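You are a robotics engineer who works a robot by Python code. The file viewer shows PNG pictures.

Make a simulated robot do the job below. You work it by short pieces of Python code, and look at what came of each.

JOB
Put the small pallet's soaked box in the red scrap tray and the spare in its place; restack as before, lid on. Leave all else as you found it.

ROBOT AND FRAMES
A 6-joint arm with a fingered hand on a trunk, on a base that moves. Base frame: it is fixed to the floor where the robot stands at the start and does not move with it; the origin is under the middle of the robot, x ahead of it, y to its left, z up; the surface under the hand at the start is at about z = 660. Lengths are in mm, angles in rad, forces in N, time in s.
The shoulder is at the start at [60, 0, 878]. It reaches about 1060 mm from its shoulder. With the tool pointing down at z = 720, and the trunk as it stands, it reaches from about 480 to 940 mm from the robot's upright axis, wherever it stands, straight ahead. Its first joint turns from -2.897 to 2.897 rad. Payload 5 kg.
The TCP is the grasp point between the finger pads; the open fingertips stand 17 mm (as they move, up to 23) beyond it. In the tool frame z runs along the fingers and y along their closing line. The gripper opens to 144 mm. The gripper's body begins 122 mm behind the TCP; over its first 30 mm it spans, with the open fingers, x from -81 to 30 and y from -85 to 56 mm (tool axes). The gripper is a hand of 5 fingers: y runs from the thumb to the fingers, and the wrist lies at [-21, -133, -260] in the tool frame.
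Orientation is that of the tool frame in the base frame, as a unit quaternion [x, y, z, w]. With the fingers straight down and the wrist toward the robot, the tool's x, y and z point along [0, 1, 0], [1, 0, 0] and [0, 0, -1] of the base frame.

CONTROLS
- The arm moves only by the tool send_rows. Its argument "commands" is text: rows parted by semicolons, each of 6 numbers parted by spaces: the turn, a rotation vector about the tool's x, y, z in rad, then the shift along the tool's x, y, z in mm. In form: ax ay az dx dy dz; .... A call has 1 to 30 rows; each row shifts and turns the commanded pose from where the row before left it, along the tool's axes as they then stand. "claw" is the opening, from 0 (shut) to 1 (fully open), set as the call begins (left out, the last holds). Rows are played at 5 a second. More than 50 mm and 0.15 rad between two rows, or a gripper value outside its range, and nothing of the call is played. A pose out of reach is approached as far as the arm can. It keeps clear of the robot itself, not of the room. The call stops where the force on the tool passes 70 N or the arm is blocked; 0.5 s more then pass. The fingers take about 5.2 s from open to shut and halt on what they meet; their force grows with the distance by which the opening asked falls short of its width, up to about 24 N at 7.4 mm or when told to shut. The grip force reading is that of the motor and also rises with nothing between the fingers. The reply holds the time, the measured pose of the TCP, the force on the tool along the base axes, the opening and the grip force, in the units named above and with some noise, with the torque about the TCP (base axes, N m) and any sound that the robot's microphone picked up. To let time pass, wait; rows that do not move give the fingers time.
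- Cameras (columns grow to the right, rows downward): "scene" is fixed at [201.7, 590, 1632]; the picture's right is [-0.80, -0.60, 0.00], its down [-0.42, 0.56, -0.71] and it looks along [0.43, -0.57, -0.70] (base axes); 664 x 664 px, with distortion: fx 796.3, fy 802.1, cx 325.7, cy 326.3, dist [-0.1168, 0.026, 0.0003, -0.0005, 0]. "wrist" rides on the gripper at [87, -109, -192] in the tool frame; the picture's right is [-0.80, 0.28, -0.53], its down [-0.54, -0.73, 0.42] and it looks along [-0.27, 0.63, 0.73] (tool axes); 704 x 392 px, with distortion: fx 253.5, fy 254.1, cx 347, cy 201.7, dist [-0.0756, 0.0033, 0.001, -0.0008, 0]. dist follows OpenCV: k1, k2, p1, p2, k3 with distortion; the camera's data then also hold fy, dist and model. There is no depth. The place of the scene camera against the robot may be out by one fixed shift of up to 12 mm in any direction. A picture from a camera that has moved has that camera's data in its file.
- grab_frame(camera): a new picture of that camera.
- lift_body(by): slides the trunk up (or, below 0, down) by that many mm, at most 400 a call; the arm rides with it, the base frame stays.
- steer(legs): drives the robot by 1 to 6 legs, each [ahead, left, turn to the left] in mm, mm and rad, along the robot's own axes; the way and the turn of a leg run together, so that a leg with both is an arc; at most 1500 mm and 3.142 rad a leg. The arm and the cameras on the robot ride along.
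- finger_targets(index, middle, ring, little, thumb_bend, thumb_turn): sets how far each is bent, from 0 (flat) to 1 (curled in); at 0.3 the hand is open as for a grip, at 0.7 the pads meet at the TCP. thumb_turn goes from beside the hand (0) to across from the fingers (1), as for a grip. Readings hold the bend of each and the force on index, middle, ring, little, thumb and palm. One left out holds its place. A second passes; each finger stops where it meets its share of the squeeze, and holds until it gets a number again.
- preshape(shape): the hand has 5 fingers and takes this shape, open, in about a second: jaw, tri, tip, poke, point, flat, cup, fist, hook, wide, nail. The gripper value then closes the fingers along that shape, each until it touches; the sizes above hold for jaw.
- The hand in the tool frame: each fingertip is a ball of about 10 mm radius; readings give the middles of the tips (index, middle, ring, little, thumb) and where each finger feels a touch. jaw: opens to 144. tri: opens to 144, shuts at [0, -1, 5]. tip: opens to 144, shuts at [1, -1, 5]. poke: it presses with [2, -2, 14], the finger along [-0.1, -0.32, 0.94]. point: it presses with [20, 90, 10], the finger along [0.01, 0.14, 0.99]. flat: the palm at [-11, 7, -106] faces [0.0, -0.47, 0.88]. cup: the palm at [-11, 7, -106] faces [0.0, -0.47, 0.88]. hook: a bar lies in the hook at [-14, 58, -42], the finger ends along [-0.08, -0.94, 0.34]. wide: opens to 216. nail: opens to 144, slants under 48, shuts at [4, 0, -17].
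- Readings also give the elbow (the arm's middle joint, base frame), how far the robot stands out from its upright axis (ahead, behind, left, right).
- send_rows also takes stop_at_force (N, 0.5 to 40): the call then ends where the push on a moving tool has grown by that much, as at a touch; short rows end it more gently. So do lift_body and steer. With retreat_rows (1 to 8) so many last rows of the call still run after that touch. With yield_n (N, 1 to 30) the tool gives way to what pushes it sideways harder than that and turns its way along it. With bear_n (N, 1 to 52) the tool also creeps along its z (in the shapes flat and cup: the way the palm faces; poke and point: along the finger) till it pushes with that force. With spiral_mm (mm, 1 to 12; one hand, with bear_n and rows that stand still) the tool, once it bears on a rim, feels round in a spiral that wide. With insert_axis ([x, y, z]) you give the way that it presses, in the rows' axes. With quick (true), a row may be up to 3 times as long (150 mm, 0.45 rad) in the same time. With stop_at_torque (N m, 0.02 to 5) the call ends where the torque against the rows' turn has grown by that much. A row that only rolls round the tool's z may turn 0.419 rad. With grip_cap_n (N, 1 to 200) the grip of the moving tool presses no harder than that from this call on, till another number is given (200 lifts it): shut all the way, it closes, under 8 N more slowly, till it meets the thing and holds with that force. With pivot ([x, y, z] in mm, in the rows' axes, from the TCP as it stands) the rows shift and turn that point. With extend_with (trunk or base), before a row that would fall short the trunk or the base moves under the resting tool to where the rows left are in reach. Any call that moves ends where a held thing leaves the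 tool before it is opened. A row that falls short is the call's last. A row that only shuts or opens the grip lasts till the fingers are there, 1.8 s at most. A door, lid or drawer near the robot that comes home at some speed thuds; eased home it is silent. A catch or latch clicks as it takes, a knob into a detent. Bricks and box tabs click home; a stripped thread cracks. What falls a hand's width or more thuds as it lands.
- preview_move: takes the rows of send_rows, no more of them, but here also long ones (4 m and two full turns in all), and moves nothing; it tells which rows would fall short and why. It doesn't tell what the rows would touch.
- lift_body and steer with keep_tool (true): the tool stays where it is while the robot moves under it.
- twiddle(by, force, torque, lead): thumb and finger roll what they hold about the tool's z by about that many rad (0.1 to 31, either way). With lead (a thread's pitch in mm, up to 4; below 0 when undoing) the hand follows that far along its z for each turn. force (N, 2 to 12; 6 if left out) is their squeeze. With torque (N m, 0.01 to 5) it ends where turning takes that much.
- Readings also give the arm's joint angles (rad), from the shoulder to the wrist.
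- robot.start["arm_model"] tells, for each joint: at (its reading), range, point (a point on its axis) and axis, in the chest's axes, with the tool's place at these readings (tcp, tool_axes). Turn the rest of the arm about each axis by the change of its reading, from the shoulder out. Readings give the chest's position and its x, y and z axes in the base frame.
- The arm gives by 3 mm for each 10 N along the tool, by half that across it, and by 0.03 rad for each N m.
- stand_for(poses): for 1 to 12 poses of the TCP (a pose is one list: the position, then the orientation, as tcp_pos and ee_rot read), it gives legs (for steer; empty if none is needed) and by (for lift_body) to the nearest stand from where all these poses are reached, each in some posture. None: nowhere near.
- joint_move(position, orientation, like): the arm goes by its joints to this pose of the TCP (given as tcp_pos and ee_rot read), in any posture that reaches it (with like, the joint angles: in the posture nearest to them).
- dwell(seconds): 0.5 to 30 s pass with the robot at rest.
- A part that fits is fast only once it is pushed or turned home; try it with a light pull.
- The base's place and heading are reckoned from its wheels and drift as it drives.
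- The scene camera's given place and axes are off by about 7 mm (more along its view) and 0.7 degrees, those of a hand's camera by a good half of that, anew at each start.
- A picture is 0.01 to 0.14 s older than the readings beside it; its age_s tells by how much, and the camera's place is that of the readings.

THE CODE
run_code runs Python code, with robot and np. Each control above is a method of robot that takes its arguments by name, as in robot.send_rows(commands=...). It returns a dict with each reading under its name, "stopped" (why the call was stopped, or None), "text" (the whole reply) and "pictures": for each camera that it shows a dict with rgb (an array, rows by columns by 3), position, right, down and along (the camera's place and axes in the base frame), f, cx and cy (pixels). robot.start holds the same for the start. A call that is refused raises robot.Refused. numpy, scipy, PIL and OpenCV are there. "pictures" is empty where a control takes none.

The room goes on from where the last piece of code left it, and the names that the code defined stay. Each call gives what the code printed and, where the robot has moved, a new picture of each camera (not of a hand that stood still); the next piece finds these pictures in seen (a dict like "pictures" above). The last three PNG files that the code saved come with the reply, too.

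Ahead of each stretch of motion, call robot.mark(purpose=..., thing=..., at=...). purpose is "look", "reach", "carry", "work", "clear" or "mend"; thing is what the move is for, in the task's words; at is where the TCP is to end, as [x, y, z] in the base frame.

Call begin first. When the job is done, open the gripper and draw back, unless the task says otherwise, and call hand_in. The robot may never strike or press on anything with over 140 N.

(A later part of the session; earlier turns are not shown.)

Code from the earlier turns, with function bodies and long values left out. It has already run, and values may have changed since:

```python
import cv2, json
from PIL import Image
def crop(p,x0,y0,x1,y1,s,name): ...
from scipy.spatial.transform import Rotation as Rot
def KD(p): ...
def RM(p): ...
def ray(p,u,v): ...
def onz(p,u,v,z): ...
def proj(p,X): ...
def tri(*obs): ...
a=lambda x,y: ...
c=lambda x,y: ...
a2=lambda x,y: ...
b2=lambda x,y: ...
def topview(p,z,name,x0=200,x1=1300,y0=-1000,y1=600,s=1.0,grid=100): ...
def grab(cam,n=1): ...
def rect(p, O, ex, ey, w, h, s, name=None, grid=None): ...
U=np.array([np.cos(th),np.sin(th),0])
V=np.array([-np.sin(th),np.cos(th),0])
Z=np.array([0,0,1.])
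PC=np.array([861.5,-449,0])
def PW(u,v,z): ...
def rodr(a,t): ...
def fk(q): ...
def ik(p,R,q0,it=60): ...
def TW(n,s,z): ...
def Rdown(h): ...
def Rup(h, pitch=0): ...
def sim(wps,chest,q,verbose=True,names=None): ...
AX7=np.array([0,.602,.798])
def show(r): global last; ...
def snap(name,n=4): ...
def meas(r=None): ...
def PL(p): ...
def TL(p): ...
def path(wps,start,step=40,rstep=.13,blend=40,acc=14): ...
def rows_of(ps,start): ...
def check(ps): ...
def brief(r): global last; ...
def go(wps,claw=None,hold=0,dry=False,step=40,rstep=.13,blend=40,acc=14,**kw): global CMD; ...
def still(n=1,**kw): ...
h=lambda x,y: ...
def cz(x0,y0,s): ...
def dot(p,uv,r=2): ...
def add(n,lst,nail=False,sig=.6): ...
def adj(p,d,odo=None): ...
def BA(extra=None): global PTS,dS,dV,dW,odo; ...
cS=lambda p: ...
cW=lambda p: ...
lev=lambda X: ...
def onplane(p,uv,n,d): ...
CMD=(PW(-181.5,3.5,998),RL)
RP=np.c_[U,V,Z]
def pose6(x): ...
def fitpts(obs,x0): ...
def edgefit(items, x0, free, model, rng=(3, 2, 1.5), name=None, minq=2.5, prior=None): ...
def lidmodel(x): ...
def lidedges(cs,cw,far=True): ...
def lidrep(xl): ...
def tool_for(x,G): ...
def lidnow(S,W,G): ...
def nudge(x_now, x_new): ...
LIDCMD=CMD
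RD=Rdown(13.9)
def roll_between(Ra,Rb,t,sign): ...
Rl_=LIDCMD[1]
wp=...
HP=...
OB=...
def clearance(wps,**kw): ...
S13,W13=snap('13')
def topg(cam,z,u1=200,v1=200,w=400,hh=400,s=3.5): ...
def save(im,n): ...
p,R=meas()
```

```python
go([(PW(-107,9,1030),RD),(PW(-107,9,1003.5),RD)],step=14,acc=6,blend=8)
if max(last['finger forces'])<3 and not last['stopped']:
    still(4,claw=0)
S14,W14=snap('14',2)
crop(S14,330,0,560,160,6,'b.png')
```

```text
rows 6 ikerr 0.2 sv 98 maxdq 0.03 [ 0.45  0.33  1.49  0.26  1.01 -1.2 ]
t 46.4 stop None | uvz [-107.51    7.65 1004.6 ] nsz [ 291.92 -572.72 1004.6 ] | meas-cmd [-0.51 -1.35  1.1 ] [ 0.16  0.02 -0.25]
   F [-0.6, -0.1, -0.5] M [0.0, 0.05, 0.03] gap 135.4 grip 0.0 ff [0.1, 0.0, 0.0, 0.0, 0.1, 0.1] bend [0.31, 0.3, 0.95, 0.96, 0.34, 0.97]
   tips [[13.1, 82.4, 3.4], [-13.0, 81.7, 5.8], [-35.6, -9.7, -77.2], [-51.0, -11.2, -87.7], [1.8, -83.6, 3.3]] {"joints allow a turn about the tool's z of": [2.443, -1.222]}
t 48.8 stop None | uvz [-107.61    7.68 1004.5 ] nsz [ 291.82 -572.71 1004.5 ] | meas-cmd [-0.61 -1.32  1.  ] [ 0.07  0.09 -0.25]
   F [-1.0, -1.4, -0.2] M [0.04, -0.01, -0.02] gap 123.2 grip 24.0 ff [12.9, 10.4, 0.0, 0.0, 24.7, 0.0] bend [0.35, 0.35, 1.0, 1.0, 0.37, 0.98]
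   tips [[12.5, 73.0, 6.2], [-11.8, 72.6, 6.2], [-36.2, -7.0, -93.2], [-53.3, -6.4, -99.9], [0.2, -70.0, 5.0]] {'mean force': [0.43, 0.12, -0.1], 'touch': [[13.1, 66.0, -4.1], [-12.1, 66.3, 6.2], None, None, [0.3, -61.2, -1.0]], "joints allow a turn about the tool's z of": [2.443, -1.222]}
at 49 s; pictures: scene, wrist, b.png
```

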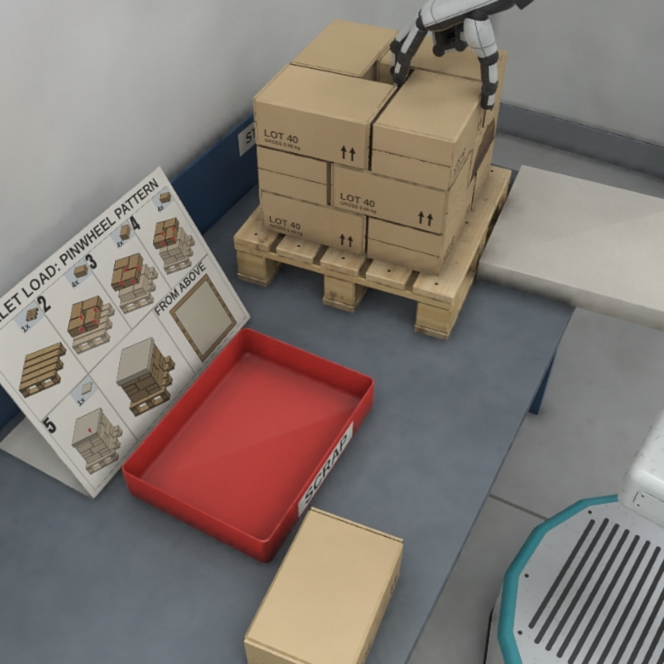

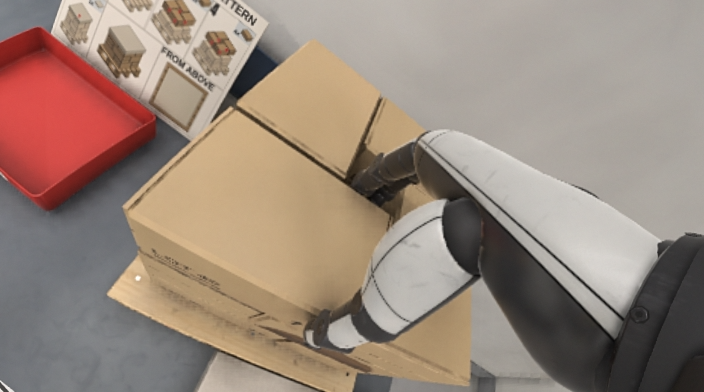

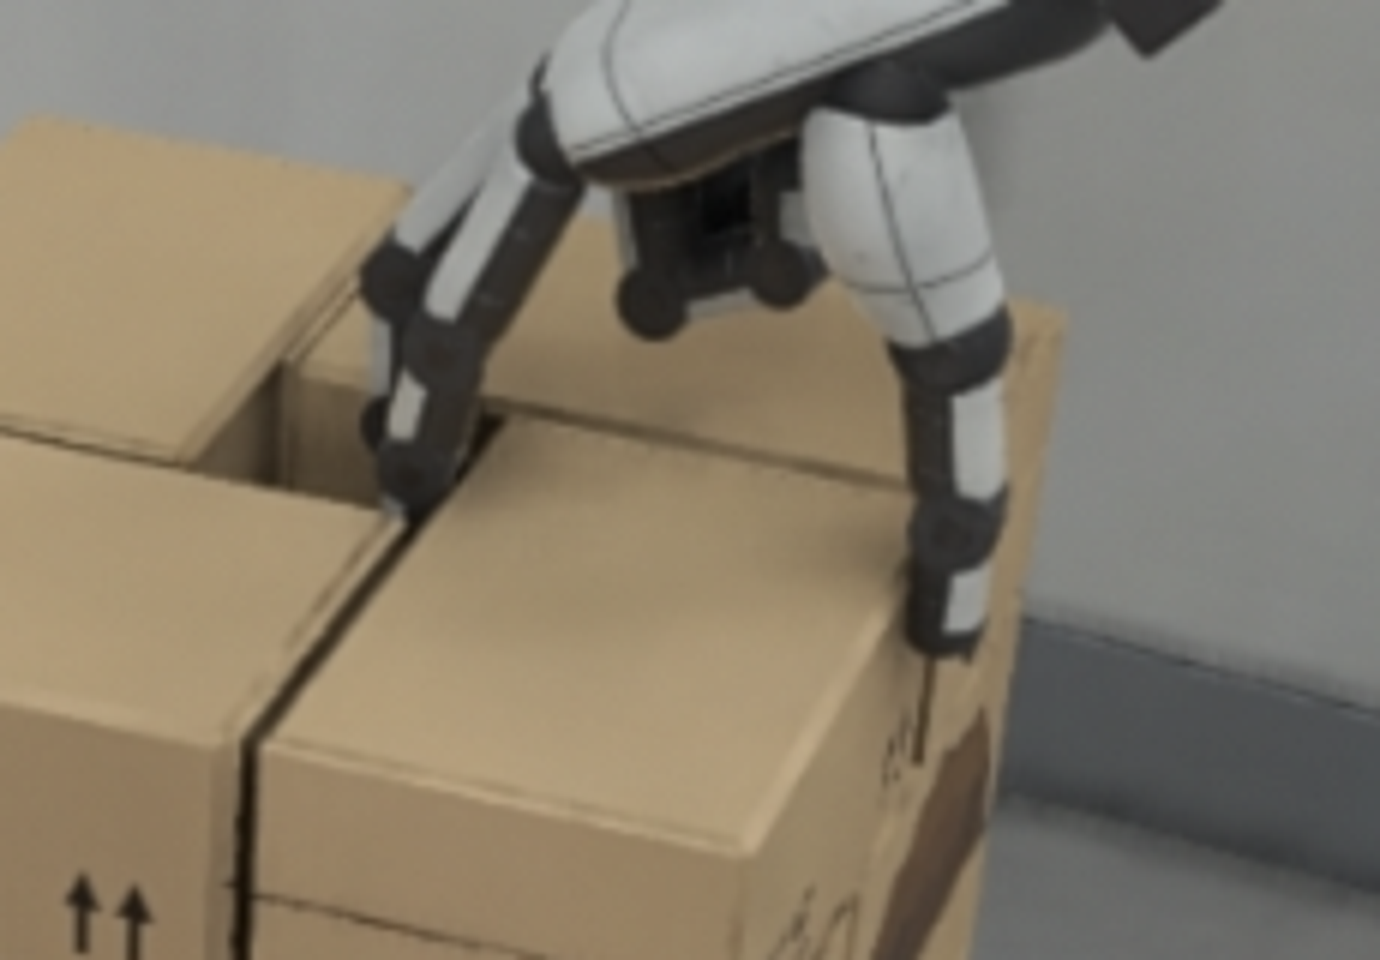

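```python
robot.mark(purpose='work',thing='near left top box',at=PW(-144,12,1004).round().tolist())
go([(PW(-144,12,1004.5),RD)],step=7,acc=3,hold=2)
S15,W15=snap('15',2)
save(topg(cW(W15),1016.5,u1=100,hh=340),'a.png')
crop(S15,330,0,560,200,5,'b.png')
```

```text
rows 10 ikerr 0.1 sv 99 maxdq 0.02 [ 0.49  0.24  1.61  0.29  1.   -1.27]
t 50.9 stop None | uvz [-143.8    11.28 1004.7 ] nsz [ 255.45 -572.59 1004.7 ] | meas-cmd [ 0.2  -0.72  0.2 ] [ 0.09 -0.07 -0.66]
   F [1.8, 1.7, -3.1] M [0.03, -0.07, -0.28] gap 121.9 grip 23.7 ff [13.9, 10.4, 0.0, 0.0, 22.6, 0.0] bend [0.35, 0.35, 1.0, 1.0, 0.39, 0.98]
   tips [[12.5, 73.0, 6.2], [-11.8, 72.6, 6.2], [-35.6, -6.0, -93.5], [-53.3, -6.4, -99.9], [-0.5, -69.3, 3.6]] {'mean force': [1.81, 0.96, -3.02], 'touch': [[12.0, 65.9, -4.0], [-11.7, 66.1, 5.1], None, None, [1.7, -61.1, -0.7]], "joints allow a turn about the tool's z of": [2.793, -1.396]}
at 51 s; pictures: scene, wrist, a.png, b.png
```

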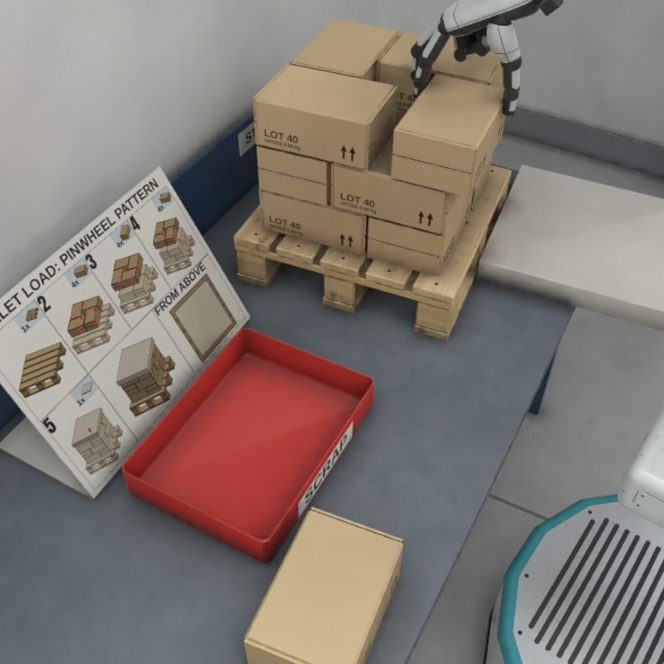

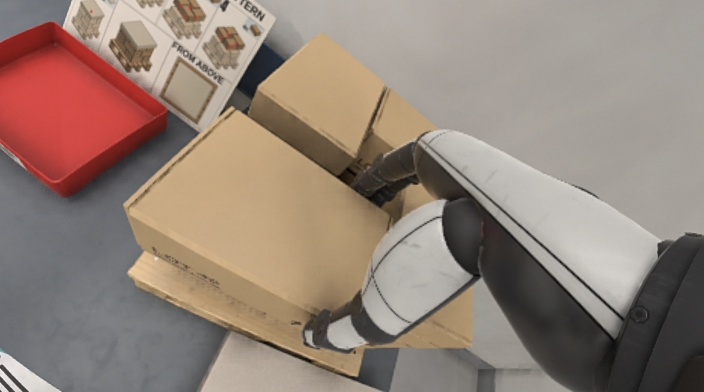

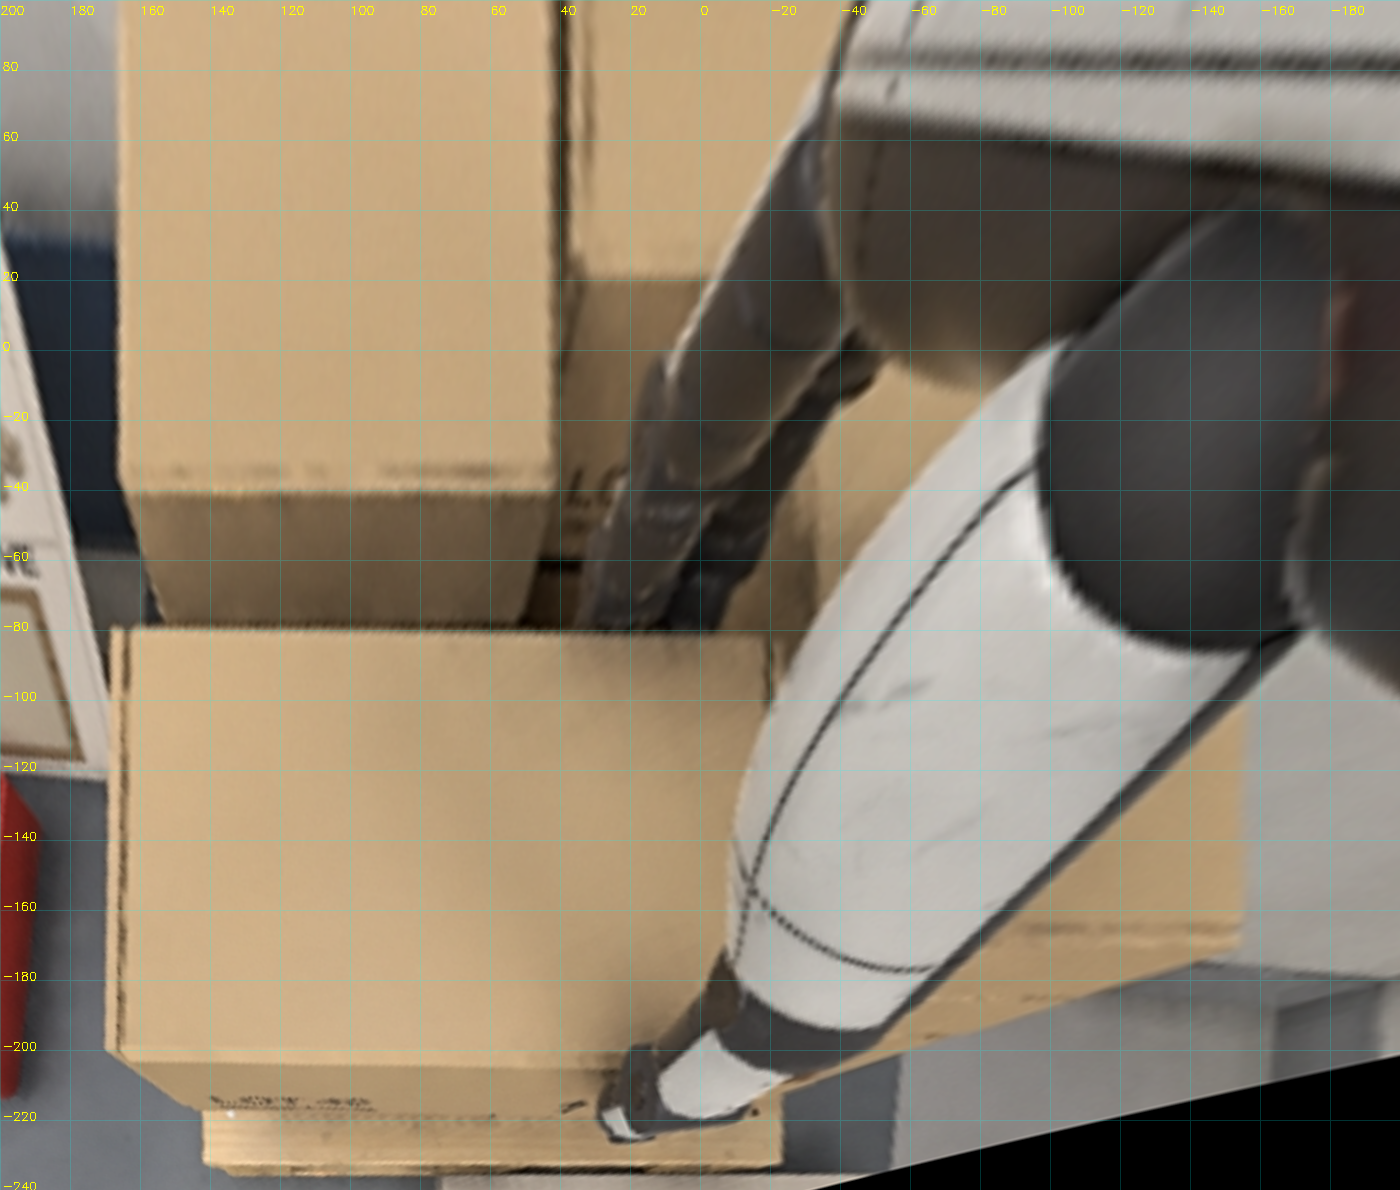

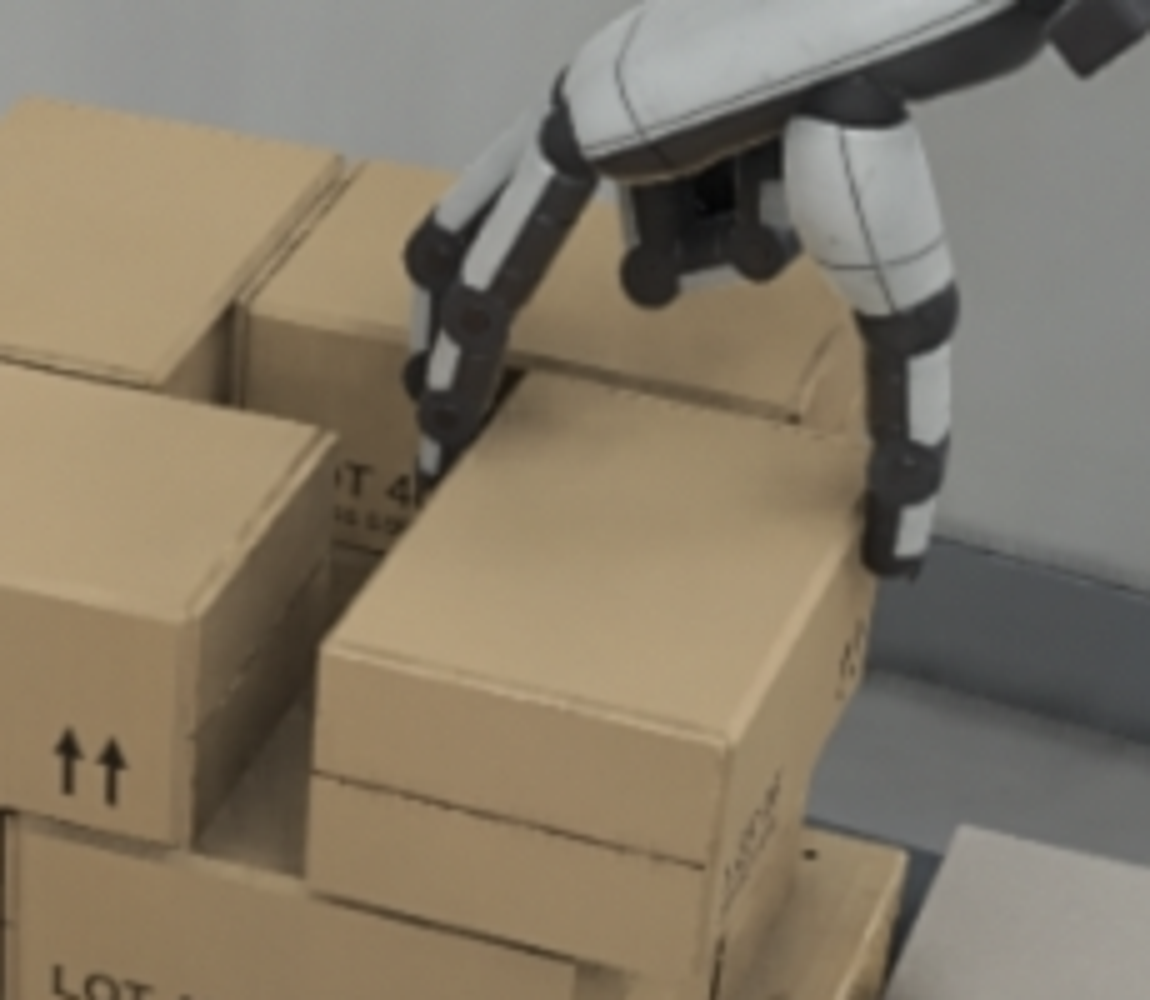

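```python
robot.mark(purpose='reach',thing='near left top box',at=PW(-143,74,1003).round().tolist())
still(2,claw=1)
go([(PW(-143,74,1002),RD)],step=16,acc=7)
if max(last['finger forces'])<3 and not last['stopped']:
    still(3,claw=0)
S16,W16=snap('16',2)
save(topg(cW(W16),1013.5,u1=100,hh=340),'a.png')
crop(S16,330,0,560,200,5,'b.png')
```

```text
t 53.5 stop None | uvz [-143.39   11.69 1006.9 ] nsz [ 255.82 -572.14 1006.9 ] | meas-cmd [ 0.61 -0.31  2.4 ] [ 0.07  0.09 -0.18]
   F [0.9, -0.2, 0.3] M [0.0, 0.01, -0.01] gap 136.1 grip 0.1 ff [0.0, 0.0, 0.1, 0.0, 0.0, 0.1] bend [0.31, 0.3, 0.95, 0.96, 0.33, 0.97]
   tips [[12.0, 81.5, 4.1], [-11.7, 82.3, 5.8], [-35.3, -9.8, -77.9], [-50.5, -11.3, -88.3], [1.0, -82.6, 2.8]] {'mean force': [0.56, 0.25, -1.01], "joints allow a turn about the tool's z of": [2.793, -1.396]}
rows 6 ikerr 0.1 sv 100 maxdq 0.03 [ 0.39  0.14  1.74  0.28  0.91 -1.15]
t 55.7 stop None | uvz [-142.1    72.25 1002.9 ] nsz [ 251.29 -511.73 1002.9 ] | meas-cmd [ 0.9  -1.75  0.9 ] [ 0.07  0.09 -0.18]
   F [-0.6, 0.0, 0.6] M [0.01, 0.02, -0.01] gap 136.1 grip 0.2 ff [0.1, 0.0, 0.0, 0.0, 0.1, 0.1] bend [0.31, 0.3, 0.95, 0.96, 0.33, 0.97]
   tips [[12.0, 81.5, 4.1], [-11.7, 82.3, 5.8], [-35.3, -9.8, -77.9], [-50.5, -11.3, -88.3], [1.0, -82.6, 2.8]] {"joints allow a turn about the tool's z of": [2.793, -1.396]}
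t 57.7 stop None | uvz [-142.4    72.33 1003.2 ] nsz [ 251.   -511.69 1003.2 ] | meas-cmd [ 0.6  -1.67  1.2 ] [ 0.09 -0.07 -0.18]
   F [0.0, 0.4, 1.5] M [0.0, -0.03, -0.02] gap 127.3 grip 24.0 ff [13.0, 10.3, 0.1, 0.0, 23.4, 0.0] bend [0.34, 0.35, 1.0, 1.0, 0.35, 0.98]
   tips [[13.4, 73.6, 5.8], [-11.4, 72.3, 5.8], [-35.1, -8.6, -91.0], [-51.7, -8.5, -97.6], [0.1, -71.0, 4.8]] {'mean force': [0.4, -0.05, 0.45], 'touch': [[12.7, 65.2, -6.4], [-11.5, 64.7, 6.3], None, None, [0.0, -62.0, -6.7]], "joints allow a turn about the tool's z of": [2.793, -1.396]}
at 58 s; pictures: scene, wrist, a.png, b.png
```

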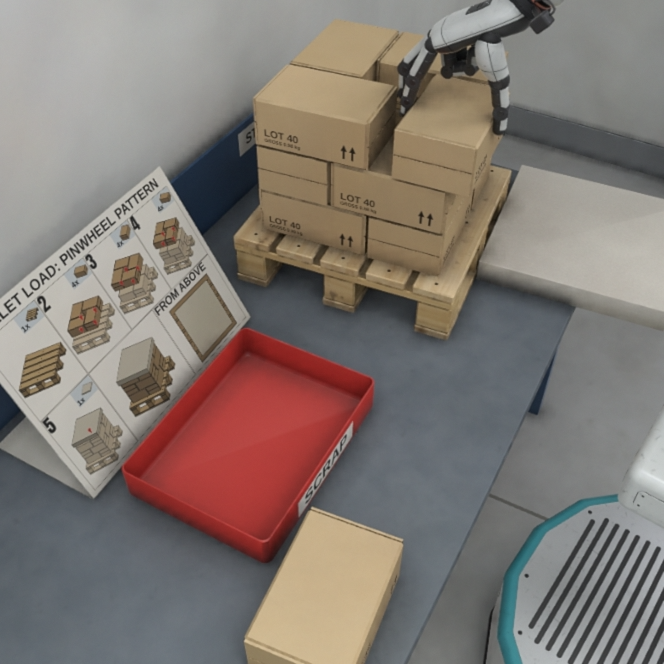

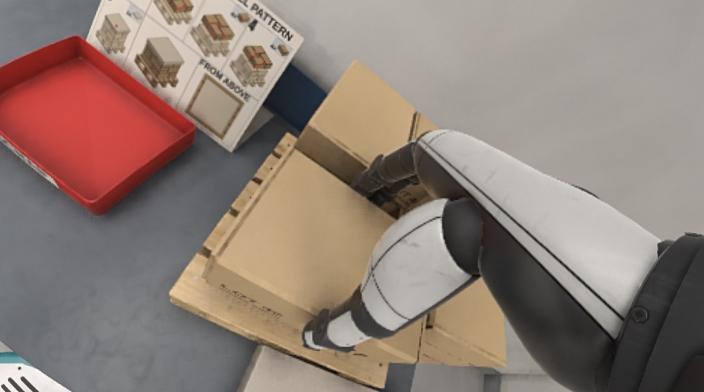

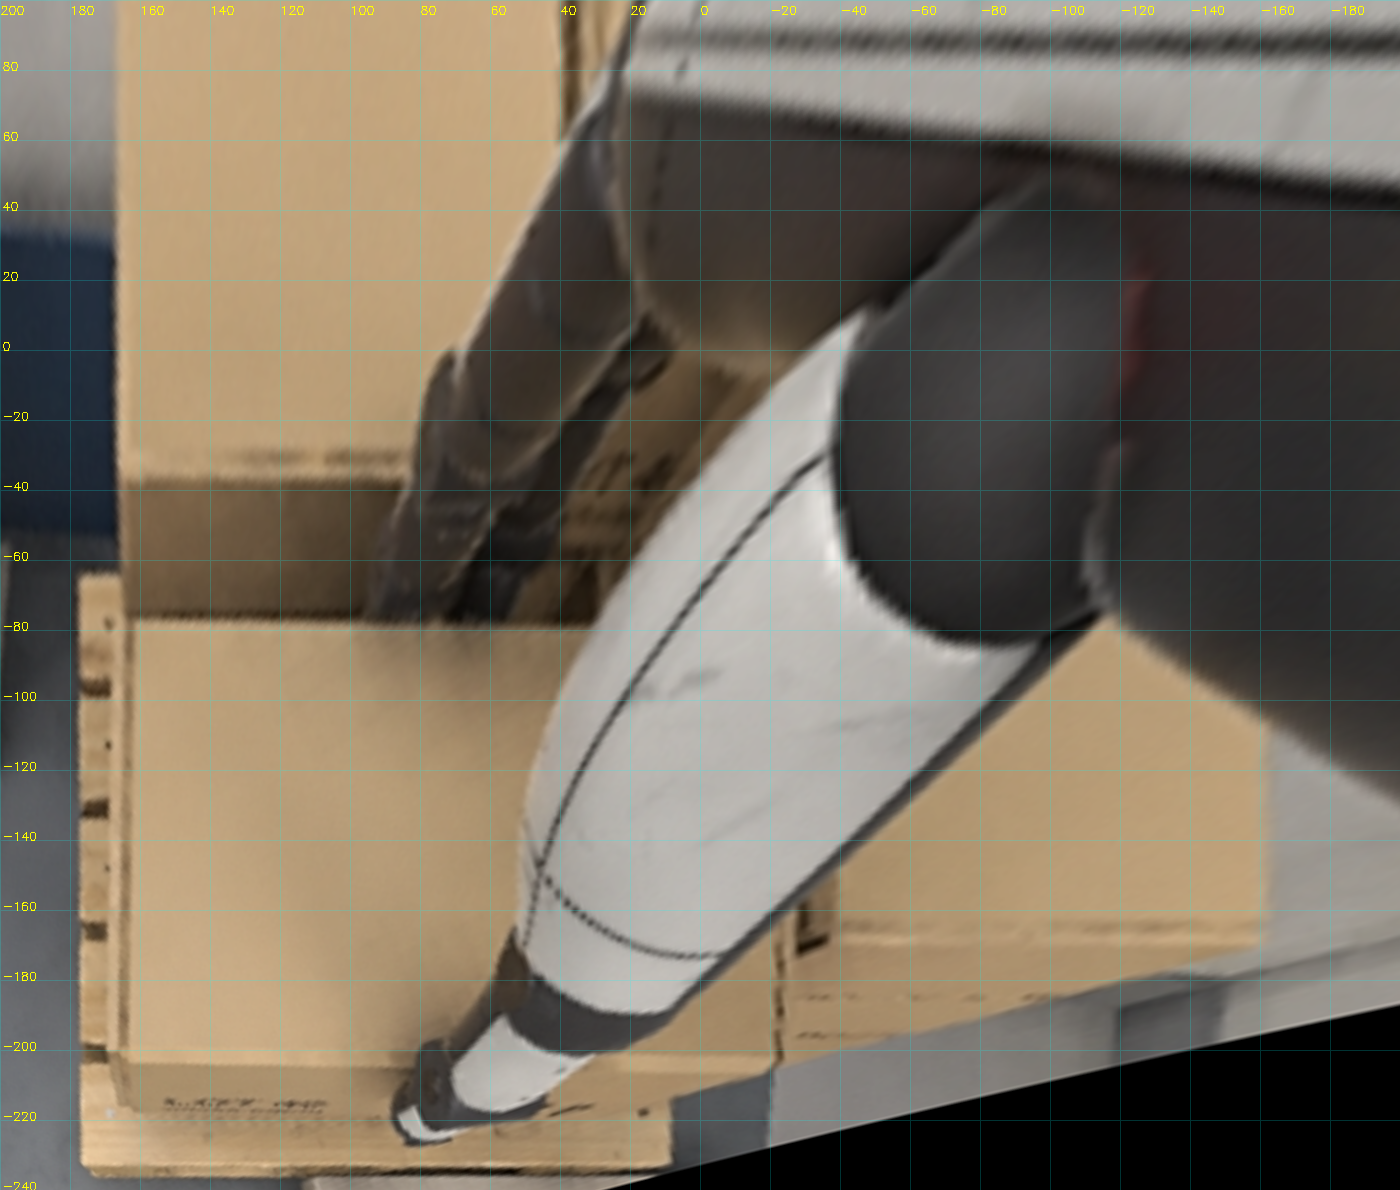

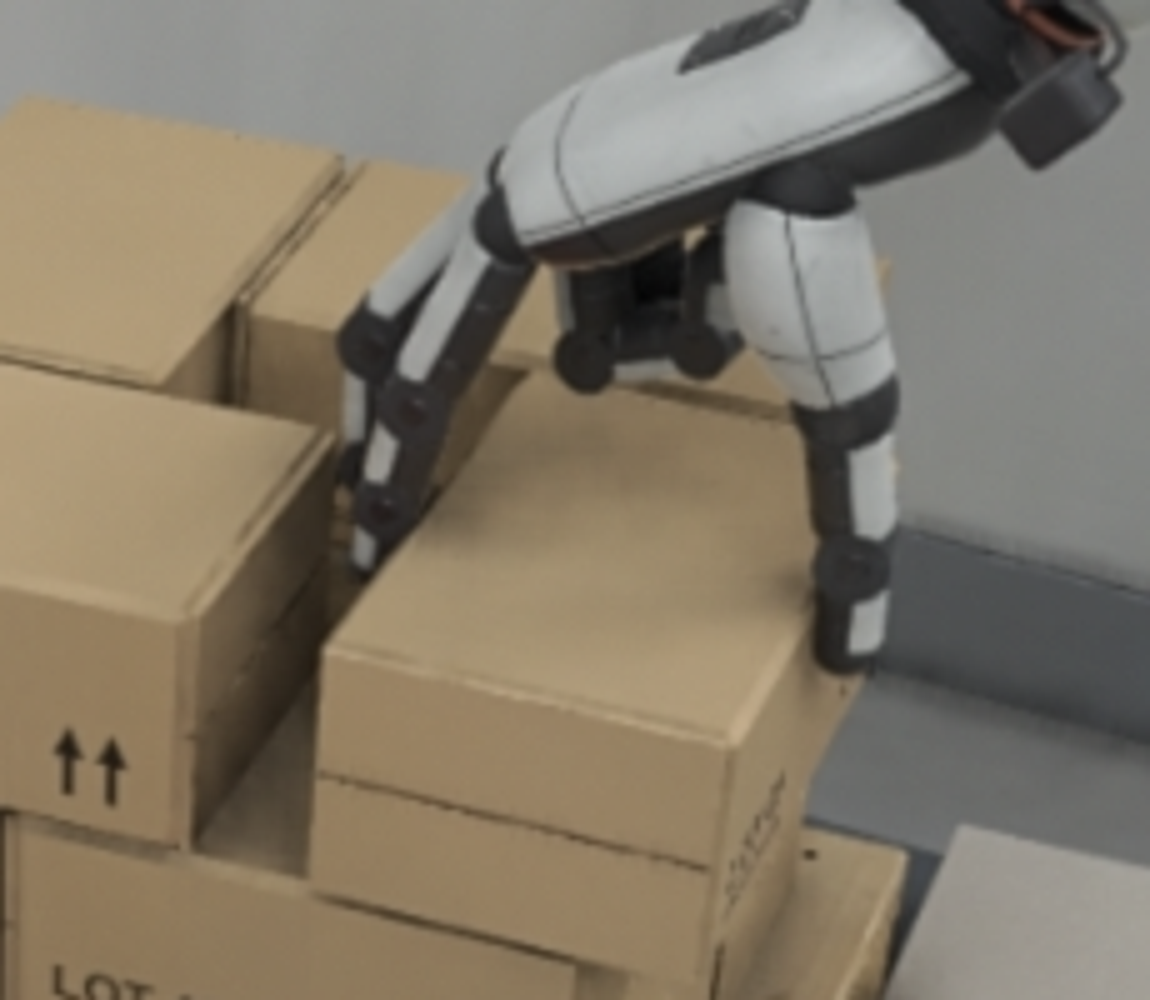

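```python
robot.mark(purpose='carry',thing='near left top box',at=PW(-320,170,735).round().tolist())
go([(PW(-145,77,1017),RD)],step=5,acc=3,hold=3)
S17,W17=snap('17',2)
crop(S17,330,0,560,230,5,'b.png')
wp=[(PW(-300,140,1022),RD),(PW(-320,170,900),RD),(PW(-320,170,752),RD)]
go(wp,step=35,acc=8,blend=50,dry=True);
```

```text
rows 8 ikerr 0.0 sv 100 maxdq 0.01 [ 0.39  0.12  1.73  0.26  0.95 -1.14]
t 59.4 stop None | uvz [-145.9    75.66 1017.3 ] nsz [ 247.19 -508.7  1017.3 ] | meas-cmd [-0.9  -1.34  0.3 ] [ 0.16  0.02 -0.18]
   F [0.8, -0.3, -9.0] M [-0.01, 0.02, 0.0] gap 127.3 grip 23.7 ff [13.4, 10.3, 0.0, 0.1, 23.7, 0.1] bend [0.34, 0.35, 1.0, 1.0, 0.35, 0.98]
   tips [[13.4, 73.6, 5.8], [-11.4, 72.3, 5.8], [-35.8, -6.0, -93.0], [-52.3, -7.5, -99.9], [0.1, -71.0, 4.8]] {'mean force': [0.25, -0.1, -9.6], 'touch': [[13.5, 64.9, -7.3], [-12.0, 64.9, 6.5], None, None, [-0.1, -62.3, -6.0]], "joints allow a turn about the tool's z of": [2.793, -1.396]}
rows 17 ikerr 11.5 sv 47 maxdq 0.21 [ 0.48  0.07  2.57  1.51  0.47 -2.37]
would fall short: row 16 (row 16: joint 3 at its end (1 is at the shoulder); short by 13.0 mm and 0.0 rad; the last pose is in reach with the trunk moved by -50.0 mm; with extend_with the robot looks for a place from which the rows are in reach)
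fingertips at the last pose, as now bent (base frame): [[578.0, -332.0, 748.0], [582.0, -356.0, 748.0], [512.0, -398.0, 847.0], [514.0, -415.0, 854.0], [440.0, -379.0, 749.0]]
at 59 s; pictures: scene, wrist, b.png
```

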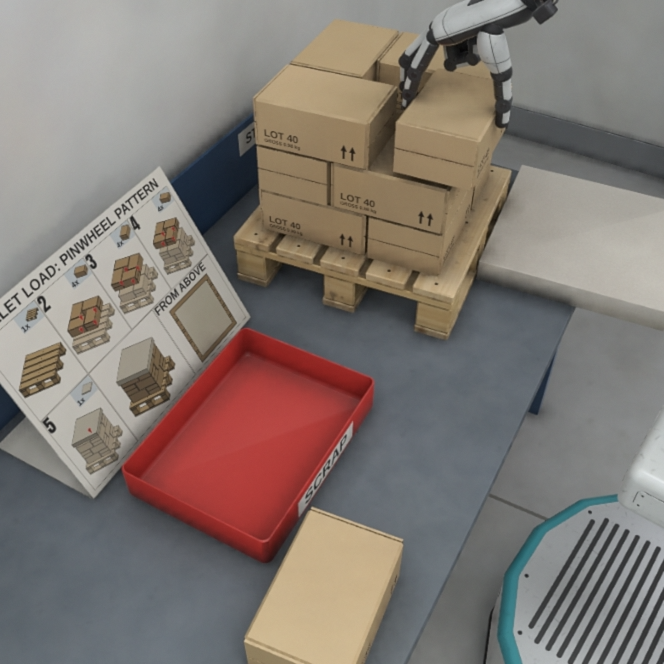

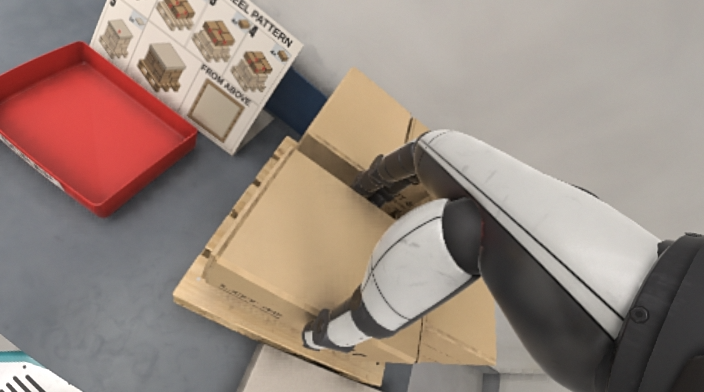

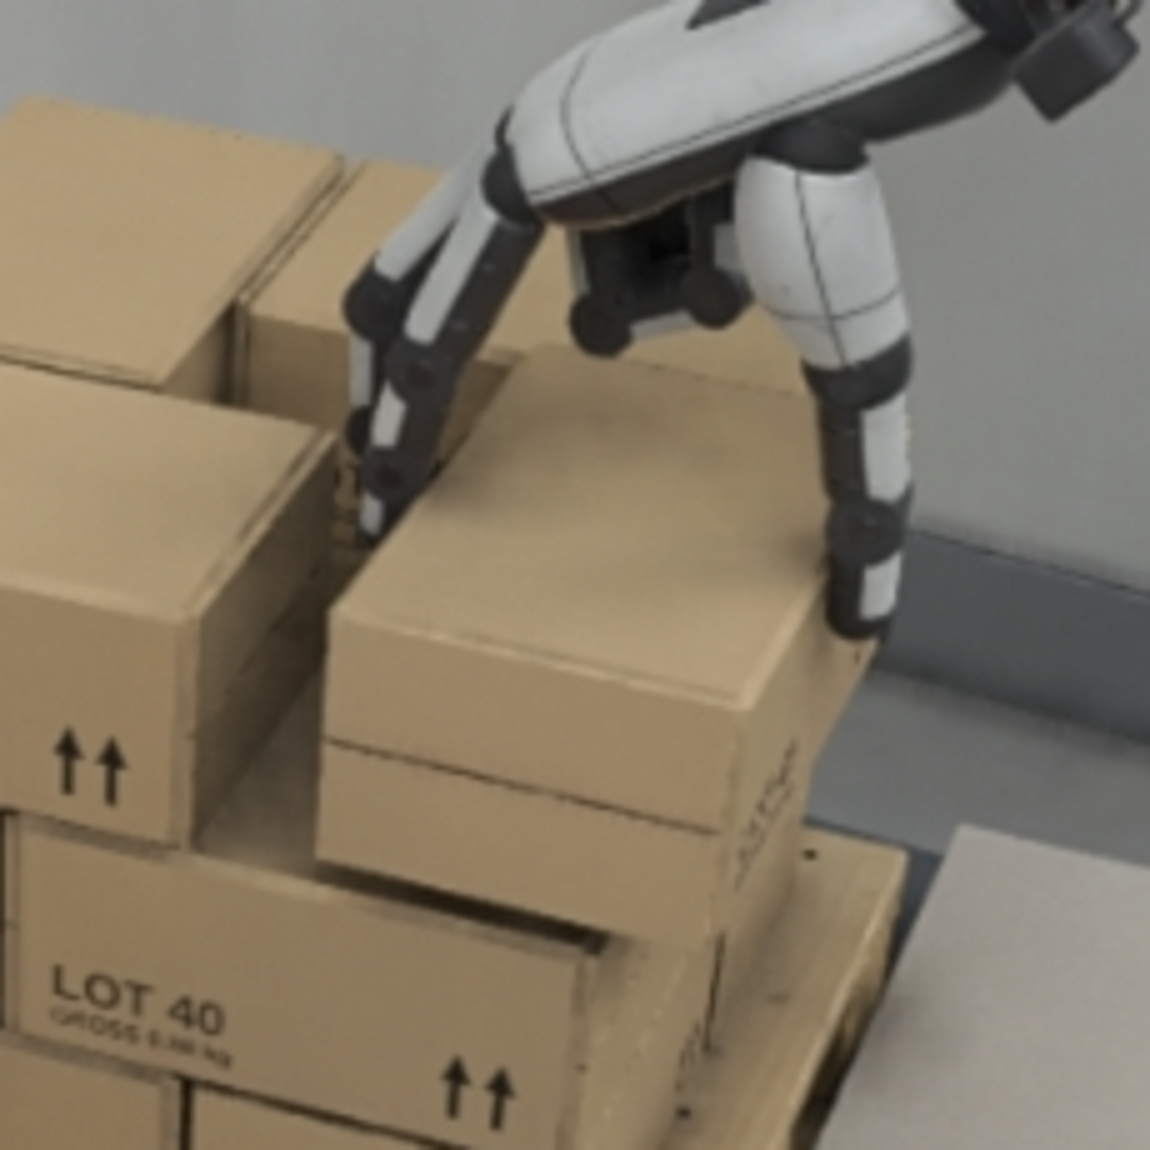

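```python
RA=Rdown(8.4)
robot.mark(purpose='carry',thing='near left top box',at=PW(-260,508,735).round().tolist())
wp=[(PW(-175,150,1026),RD),(PW(-255,500,1010),RA),(PW(-260,508,748),RA)]
ps=go(wp,step=35,acc=8,blend=[40,110],dry=True)
if check(ps)[0]<1 and check(ps)[1]>35:
    go(wp,step=35,acc=8,blend=[40,110])
    S18,W18=snap('18',2)
    crop(S18,250,200,664,664,3,'b.png')
```

```text
rows 25 ikerr 0.2 sv 40 maxdq 0.25 [-0.76  0.15  2.5  -1.82  0.42  2.13]
every row is in reach
fingertips at the last pose, as now bent (base frame): [[558.0, 4.0, 744.0], [560.0, -20.0, 744.0], [486.0, -55.0, 843.0], [487.0, -72.0, 850.0], [416.0, -29.0, 745.0]]
rows 25 ikerr 0.2 sv 40 maxdq 0.25 [-0.76  0.15  2.5  -1.82  0.42  2.13]
t 65.6 stop None | uvz [-260.29  508.    751.3 ] nsz [ 91.89 -89.32 751.3 ] | meas-cmd [-0.29  0.    3.3 ] [-0.02  0.32  0.2 ]
   F [-0.6, 0.3, -9.9] M [0.02, 0.02, 0.0] gap 127.3 grip 23.8 ff [13.7, 10.4, 0.0, 0.0, 23.9, 0.0] bend [0.35, 0.35, 1.0, 1.0, 0.35, 0.98]
   tips [[12.7, 73.1, 5.9], [-11.4, 72.3, 5.8], [-35.8, -6.0, -93.0], [-52.3, -7.5, -99.9], [0.1, -71.0, 4.8]] {'touch': [[13.3, 65.1, -7.3], [-10.8, 65.1, 5.9], None, None, [-0.1, -63.0, -5.7]], "joints allow a turn about the tool's z of": [3.316, -0.175]}
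at 66 s; pictures: scene, wrist, b.png
```

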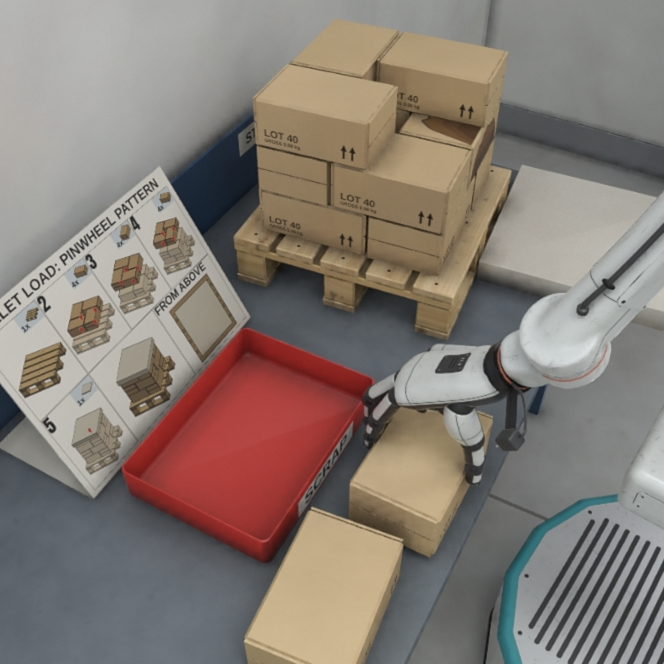

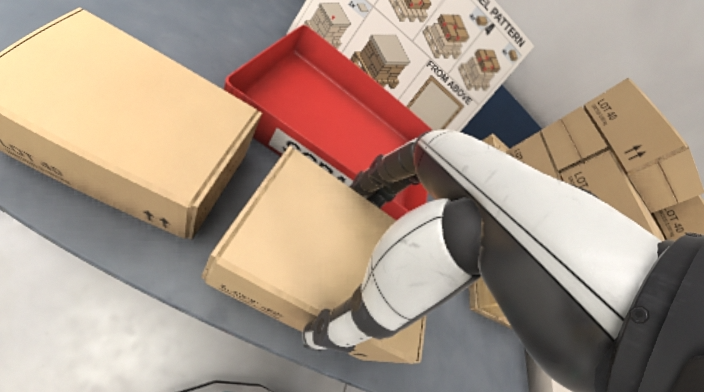

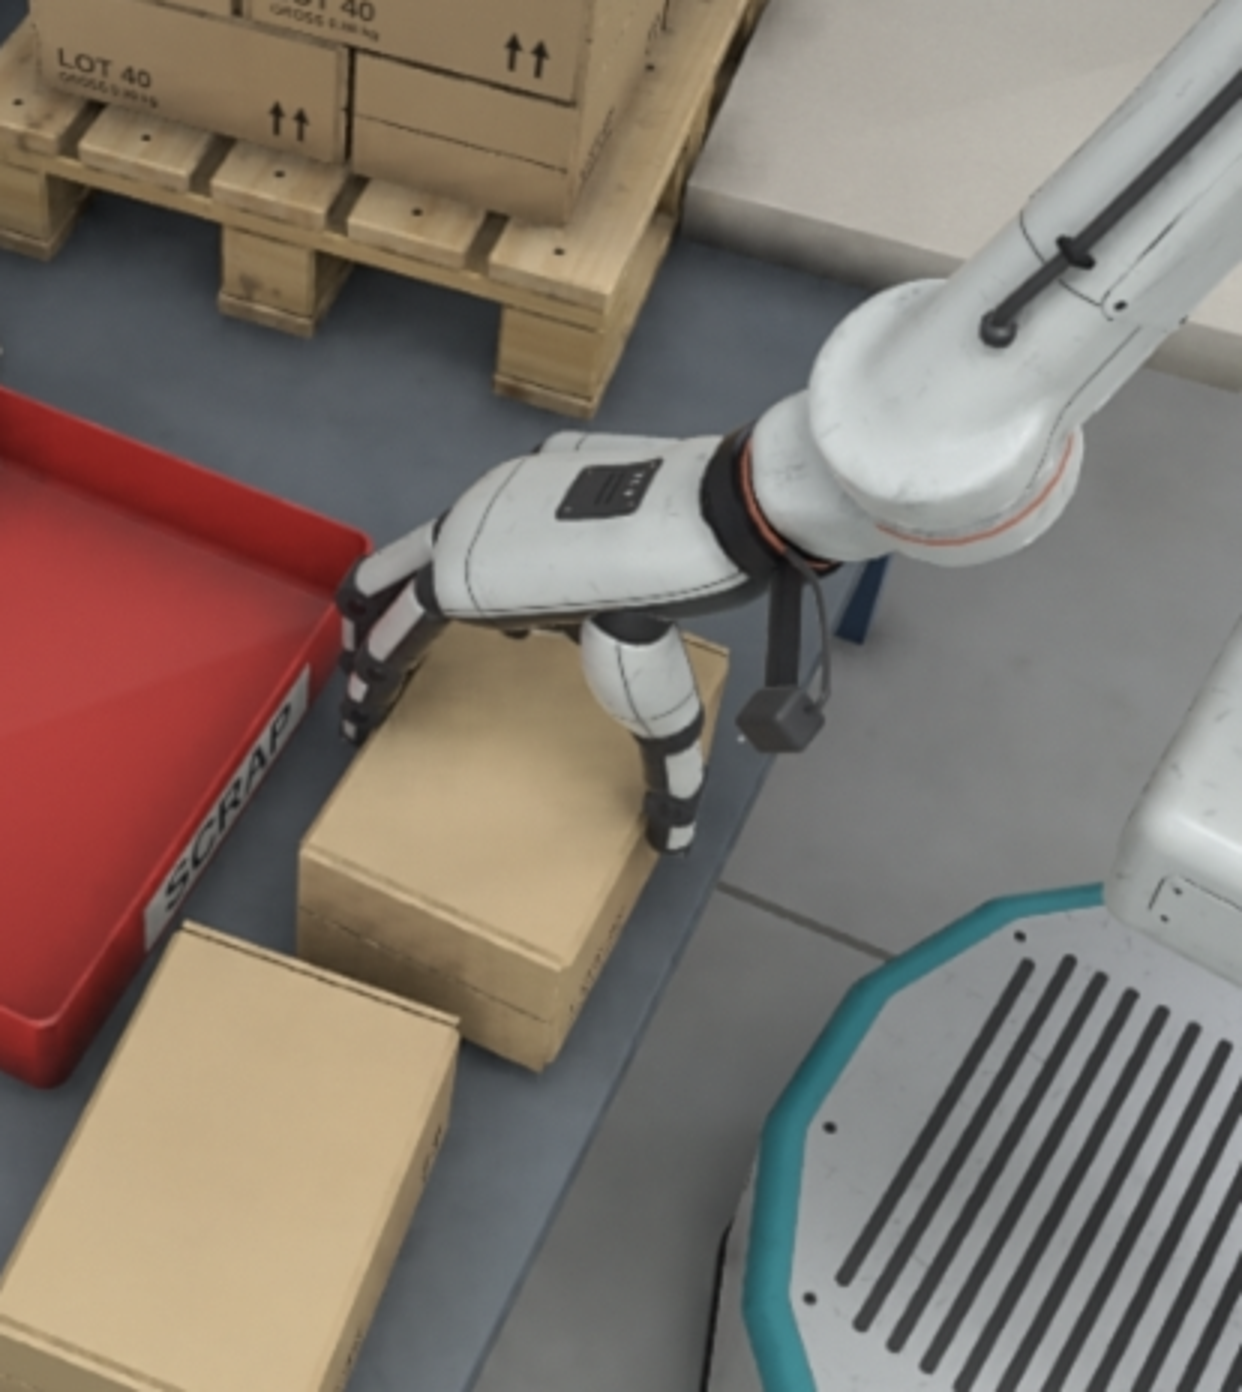

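```python
def lower(dz,f=7,step=2.5):
    global CMD
    c0=CMD;off=meas()[0]-c0[0]
    r=go([(c0[0]-dz*Z,c0[1])],step=step,acc=3,stop_at_force=f)
    if r['stopped']:
        p=c0[0].copy();p[2]=meas()[0][2];CMD=(p,c0[1])
    return r
r=lower(24)
if r['stopped']:
    robot.mark(purpose='clear',thing='near left top box',at=(CMD[0]+60*Z).round().tolist())
    still(2,claw=1)
ACMD=CMD;AMEAS=meas()
S19,W19=snap('19',3)
RB=Rdown(-76.1)
wp=[(PW(-260,508,800),RA),(PW(-245,420,1060),Rdown(-20)),(PW(-130,60,1085),Rdown(-65)),(PW(-72,-91.5,1050),RB)]
go(wp,step=45,acc=14,blend=[25,90,70],dry=True);clearance(wp,step=45,blend=[25,90,70])
```

```text
rows 10 ikerr 0.0 sv 40 maxdq 0.06 [-0.75  0.23  2.5  -2.03  0.43  2.34]
t 68.0 stop stopped in row 9: the force on the tool changed by as much as was asked; the commanded pose now lies on the row's line, as far along as the tool got | uvz [-260.34  509.05  733.5 ] nsz [ 91.74 -88.28 733.5 ] | meas-cmd [-0.34  1.05  9.5 ] [-0.17  0.15  0.2 ]
   F [-0.1, 0.8, -8.6] M [-0.02, 0.02, 0.02] gap 126.1 grip 24.3 ff [13.1, 11.3, 0.0, 0.1, 24.5, 0.0] bend [0.35, 0.36, 1.0, 1.0, 0.35, 0.98]
   tips [[12.7, 73.1, 5.9], [-13.3, 72.0, 5.6], [-35.8, -6.0, -93.0], [-52.3, -7.5, -99.9], [0.1, -71.0, 4.8]] {'touch': [[13.4, 64.7, -3.7], [-13.3, 64.8, 6.0], None, None, [-0.5, -62.9, -7.4]], "joints allow a turn about the tool's z of": [3.142, -0.175], 'stopped in row 9': "the force on the tool changed by as much as was asked; the commanded pose now lies on the row's line, as far along as the tool got"}
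t 69.9 stop None | uvz [-260.82  507.93  734.2 ] nsz [ 91.37 -89.44 734.2 ] | meas-cmd [-0.82 -0.07  0.7 ] [-0.01  0.16  0.2 ]
   F [-0.1, -0.7, -0.4] M [0.0, 0.0, 0.01] gap 139.5 grip 0.0 ff [0.0, 0.1, 0.0, 0.1, 0.0, 0.0] bend [0.31, 0.3, 0.95, 0.96, 0.28, 0.97]
   tips [[13.3, 82.6, 3.6], [-12.3, 81.6, 5.5], [-35.2, -9.5, -79.2], [-51.7, -10.9, -88.0], [-0.1, -82.9, 3.8]] {'mean force': [0.16, -0.3, -0.33], "joints allow a turn about the tool's z of": [3.142, -0.175]}
rows 23 ikerr 0.1 sv 40 maxdq 0.33 [ 0.24  0.65  0.91 -1.04  1.55  0.71]
every row is in reach
fingertips at the last pose, as now bent (base frame): [[845.0, -633.0, 1045.0], [821.0, -639.0, 1043.0], [777.0, -555.0, 1128.0], [760.0, -558.0, 1137.0], [793.0, -476.0, 1046.0]]
stack [259 259 249 236 224 218 202 177 148 112  72  42  39  42  45  47  46  41  32  23]
pallet [236 248 256 255 257 267 282 293 297 296 291 291 294 297 300 302 301 296 287 278]
lid [421 433 439 442 441 444 450 451 444 428 407 389 375 367 365 367 367 364 359 354]
at 70 s; pictures: scene, wrist
```

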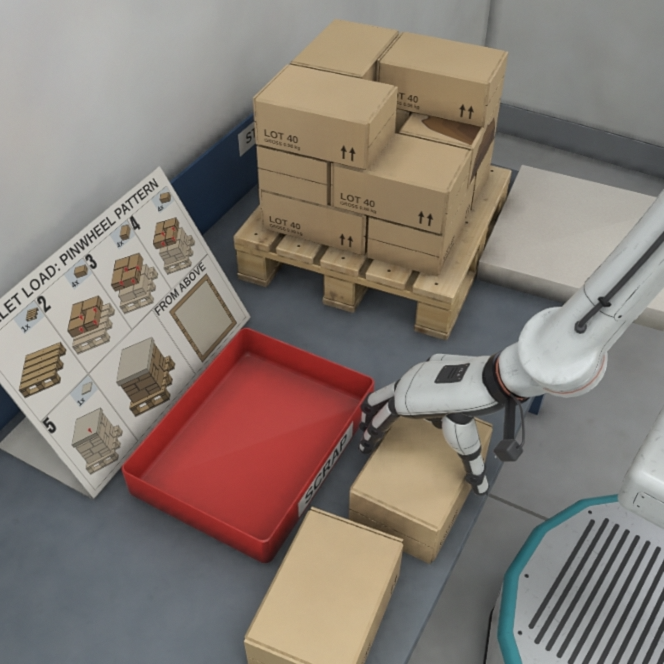

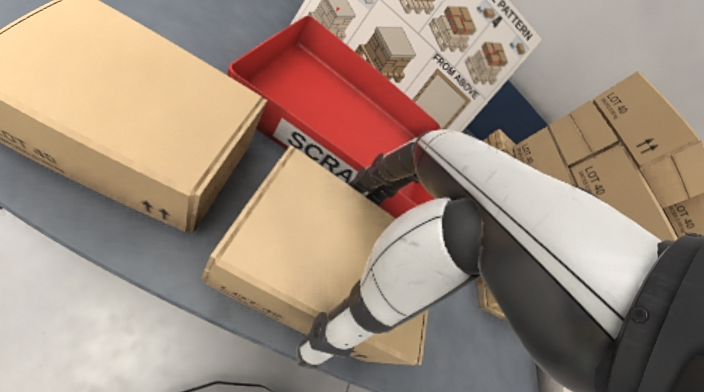

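```python
robot.mark(purpose='reach',thing='near right top box',at=PW(-72,-91.5,1002).round().tolist())
wp=[(PW(-260,508,785),RA),(PW(-235,420,1060),Rdown(-30)),(PW(-130,60,1085),Rdown(-68)),(PW(-72,-91.5,1046),RB)]
go(wp,step=45,acc=12,blend=[20,90,70])
S20,W20=snap('20',3)
save(topg(cW(W20),1014.5),'a.png')
crop(S20,330,0,560,200,5,'b.png');crop(W20,0,0,704,392,2,'c.png')
```

```text
rows 23 ikerr 0.2 sv 40 maxdq 0.29 [ 0.24  0.65  0.92 -1.04  1.54  0.73]
t 75.7 stop None | uvz [ -72.66  -92.55 1045.3 ] nsz [ 336.21 -669.13 1045.3 ] | meas-cmd [-0.66 -1.05 -0.7 ] [-0.14  0.21  0.12]
   F [-0.2, 0.6, 0.0] M [-0.02, -0.01, -0.01] gap 141.1 grip 0.0 ff [0.0, 0.1, 0.0, 0.0, 0.0, 0.0] bend [0.31, 0.3, 0.95, 0.96, 0.3, 0.97]
   tips [[13.3, 82.6, 3.6], [-12.3, 81.6, 5.5], [-35.2, -9.5, -79.2], [-50.9, -11.9, -87.7], [-0.1, -82.9, 3.8]] {"joints allow a turn about the tool's z of": [0.349, -1.92]}
at 76 s; pictures: scene, wrist, a.png, b.png, c.png
```

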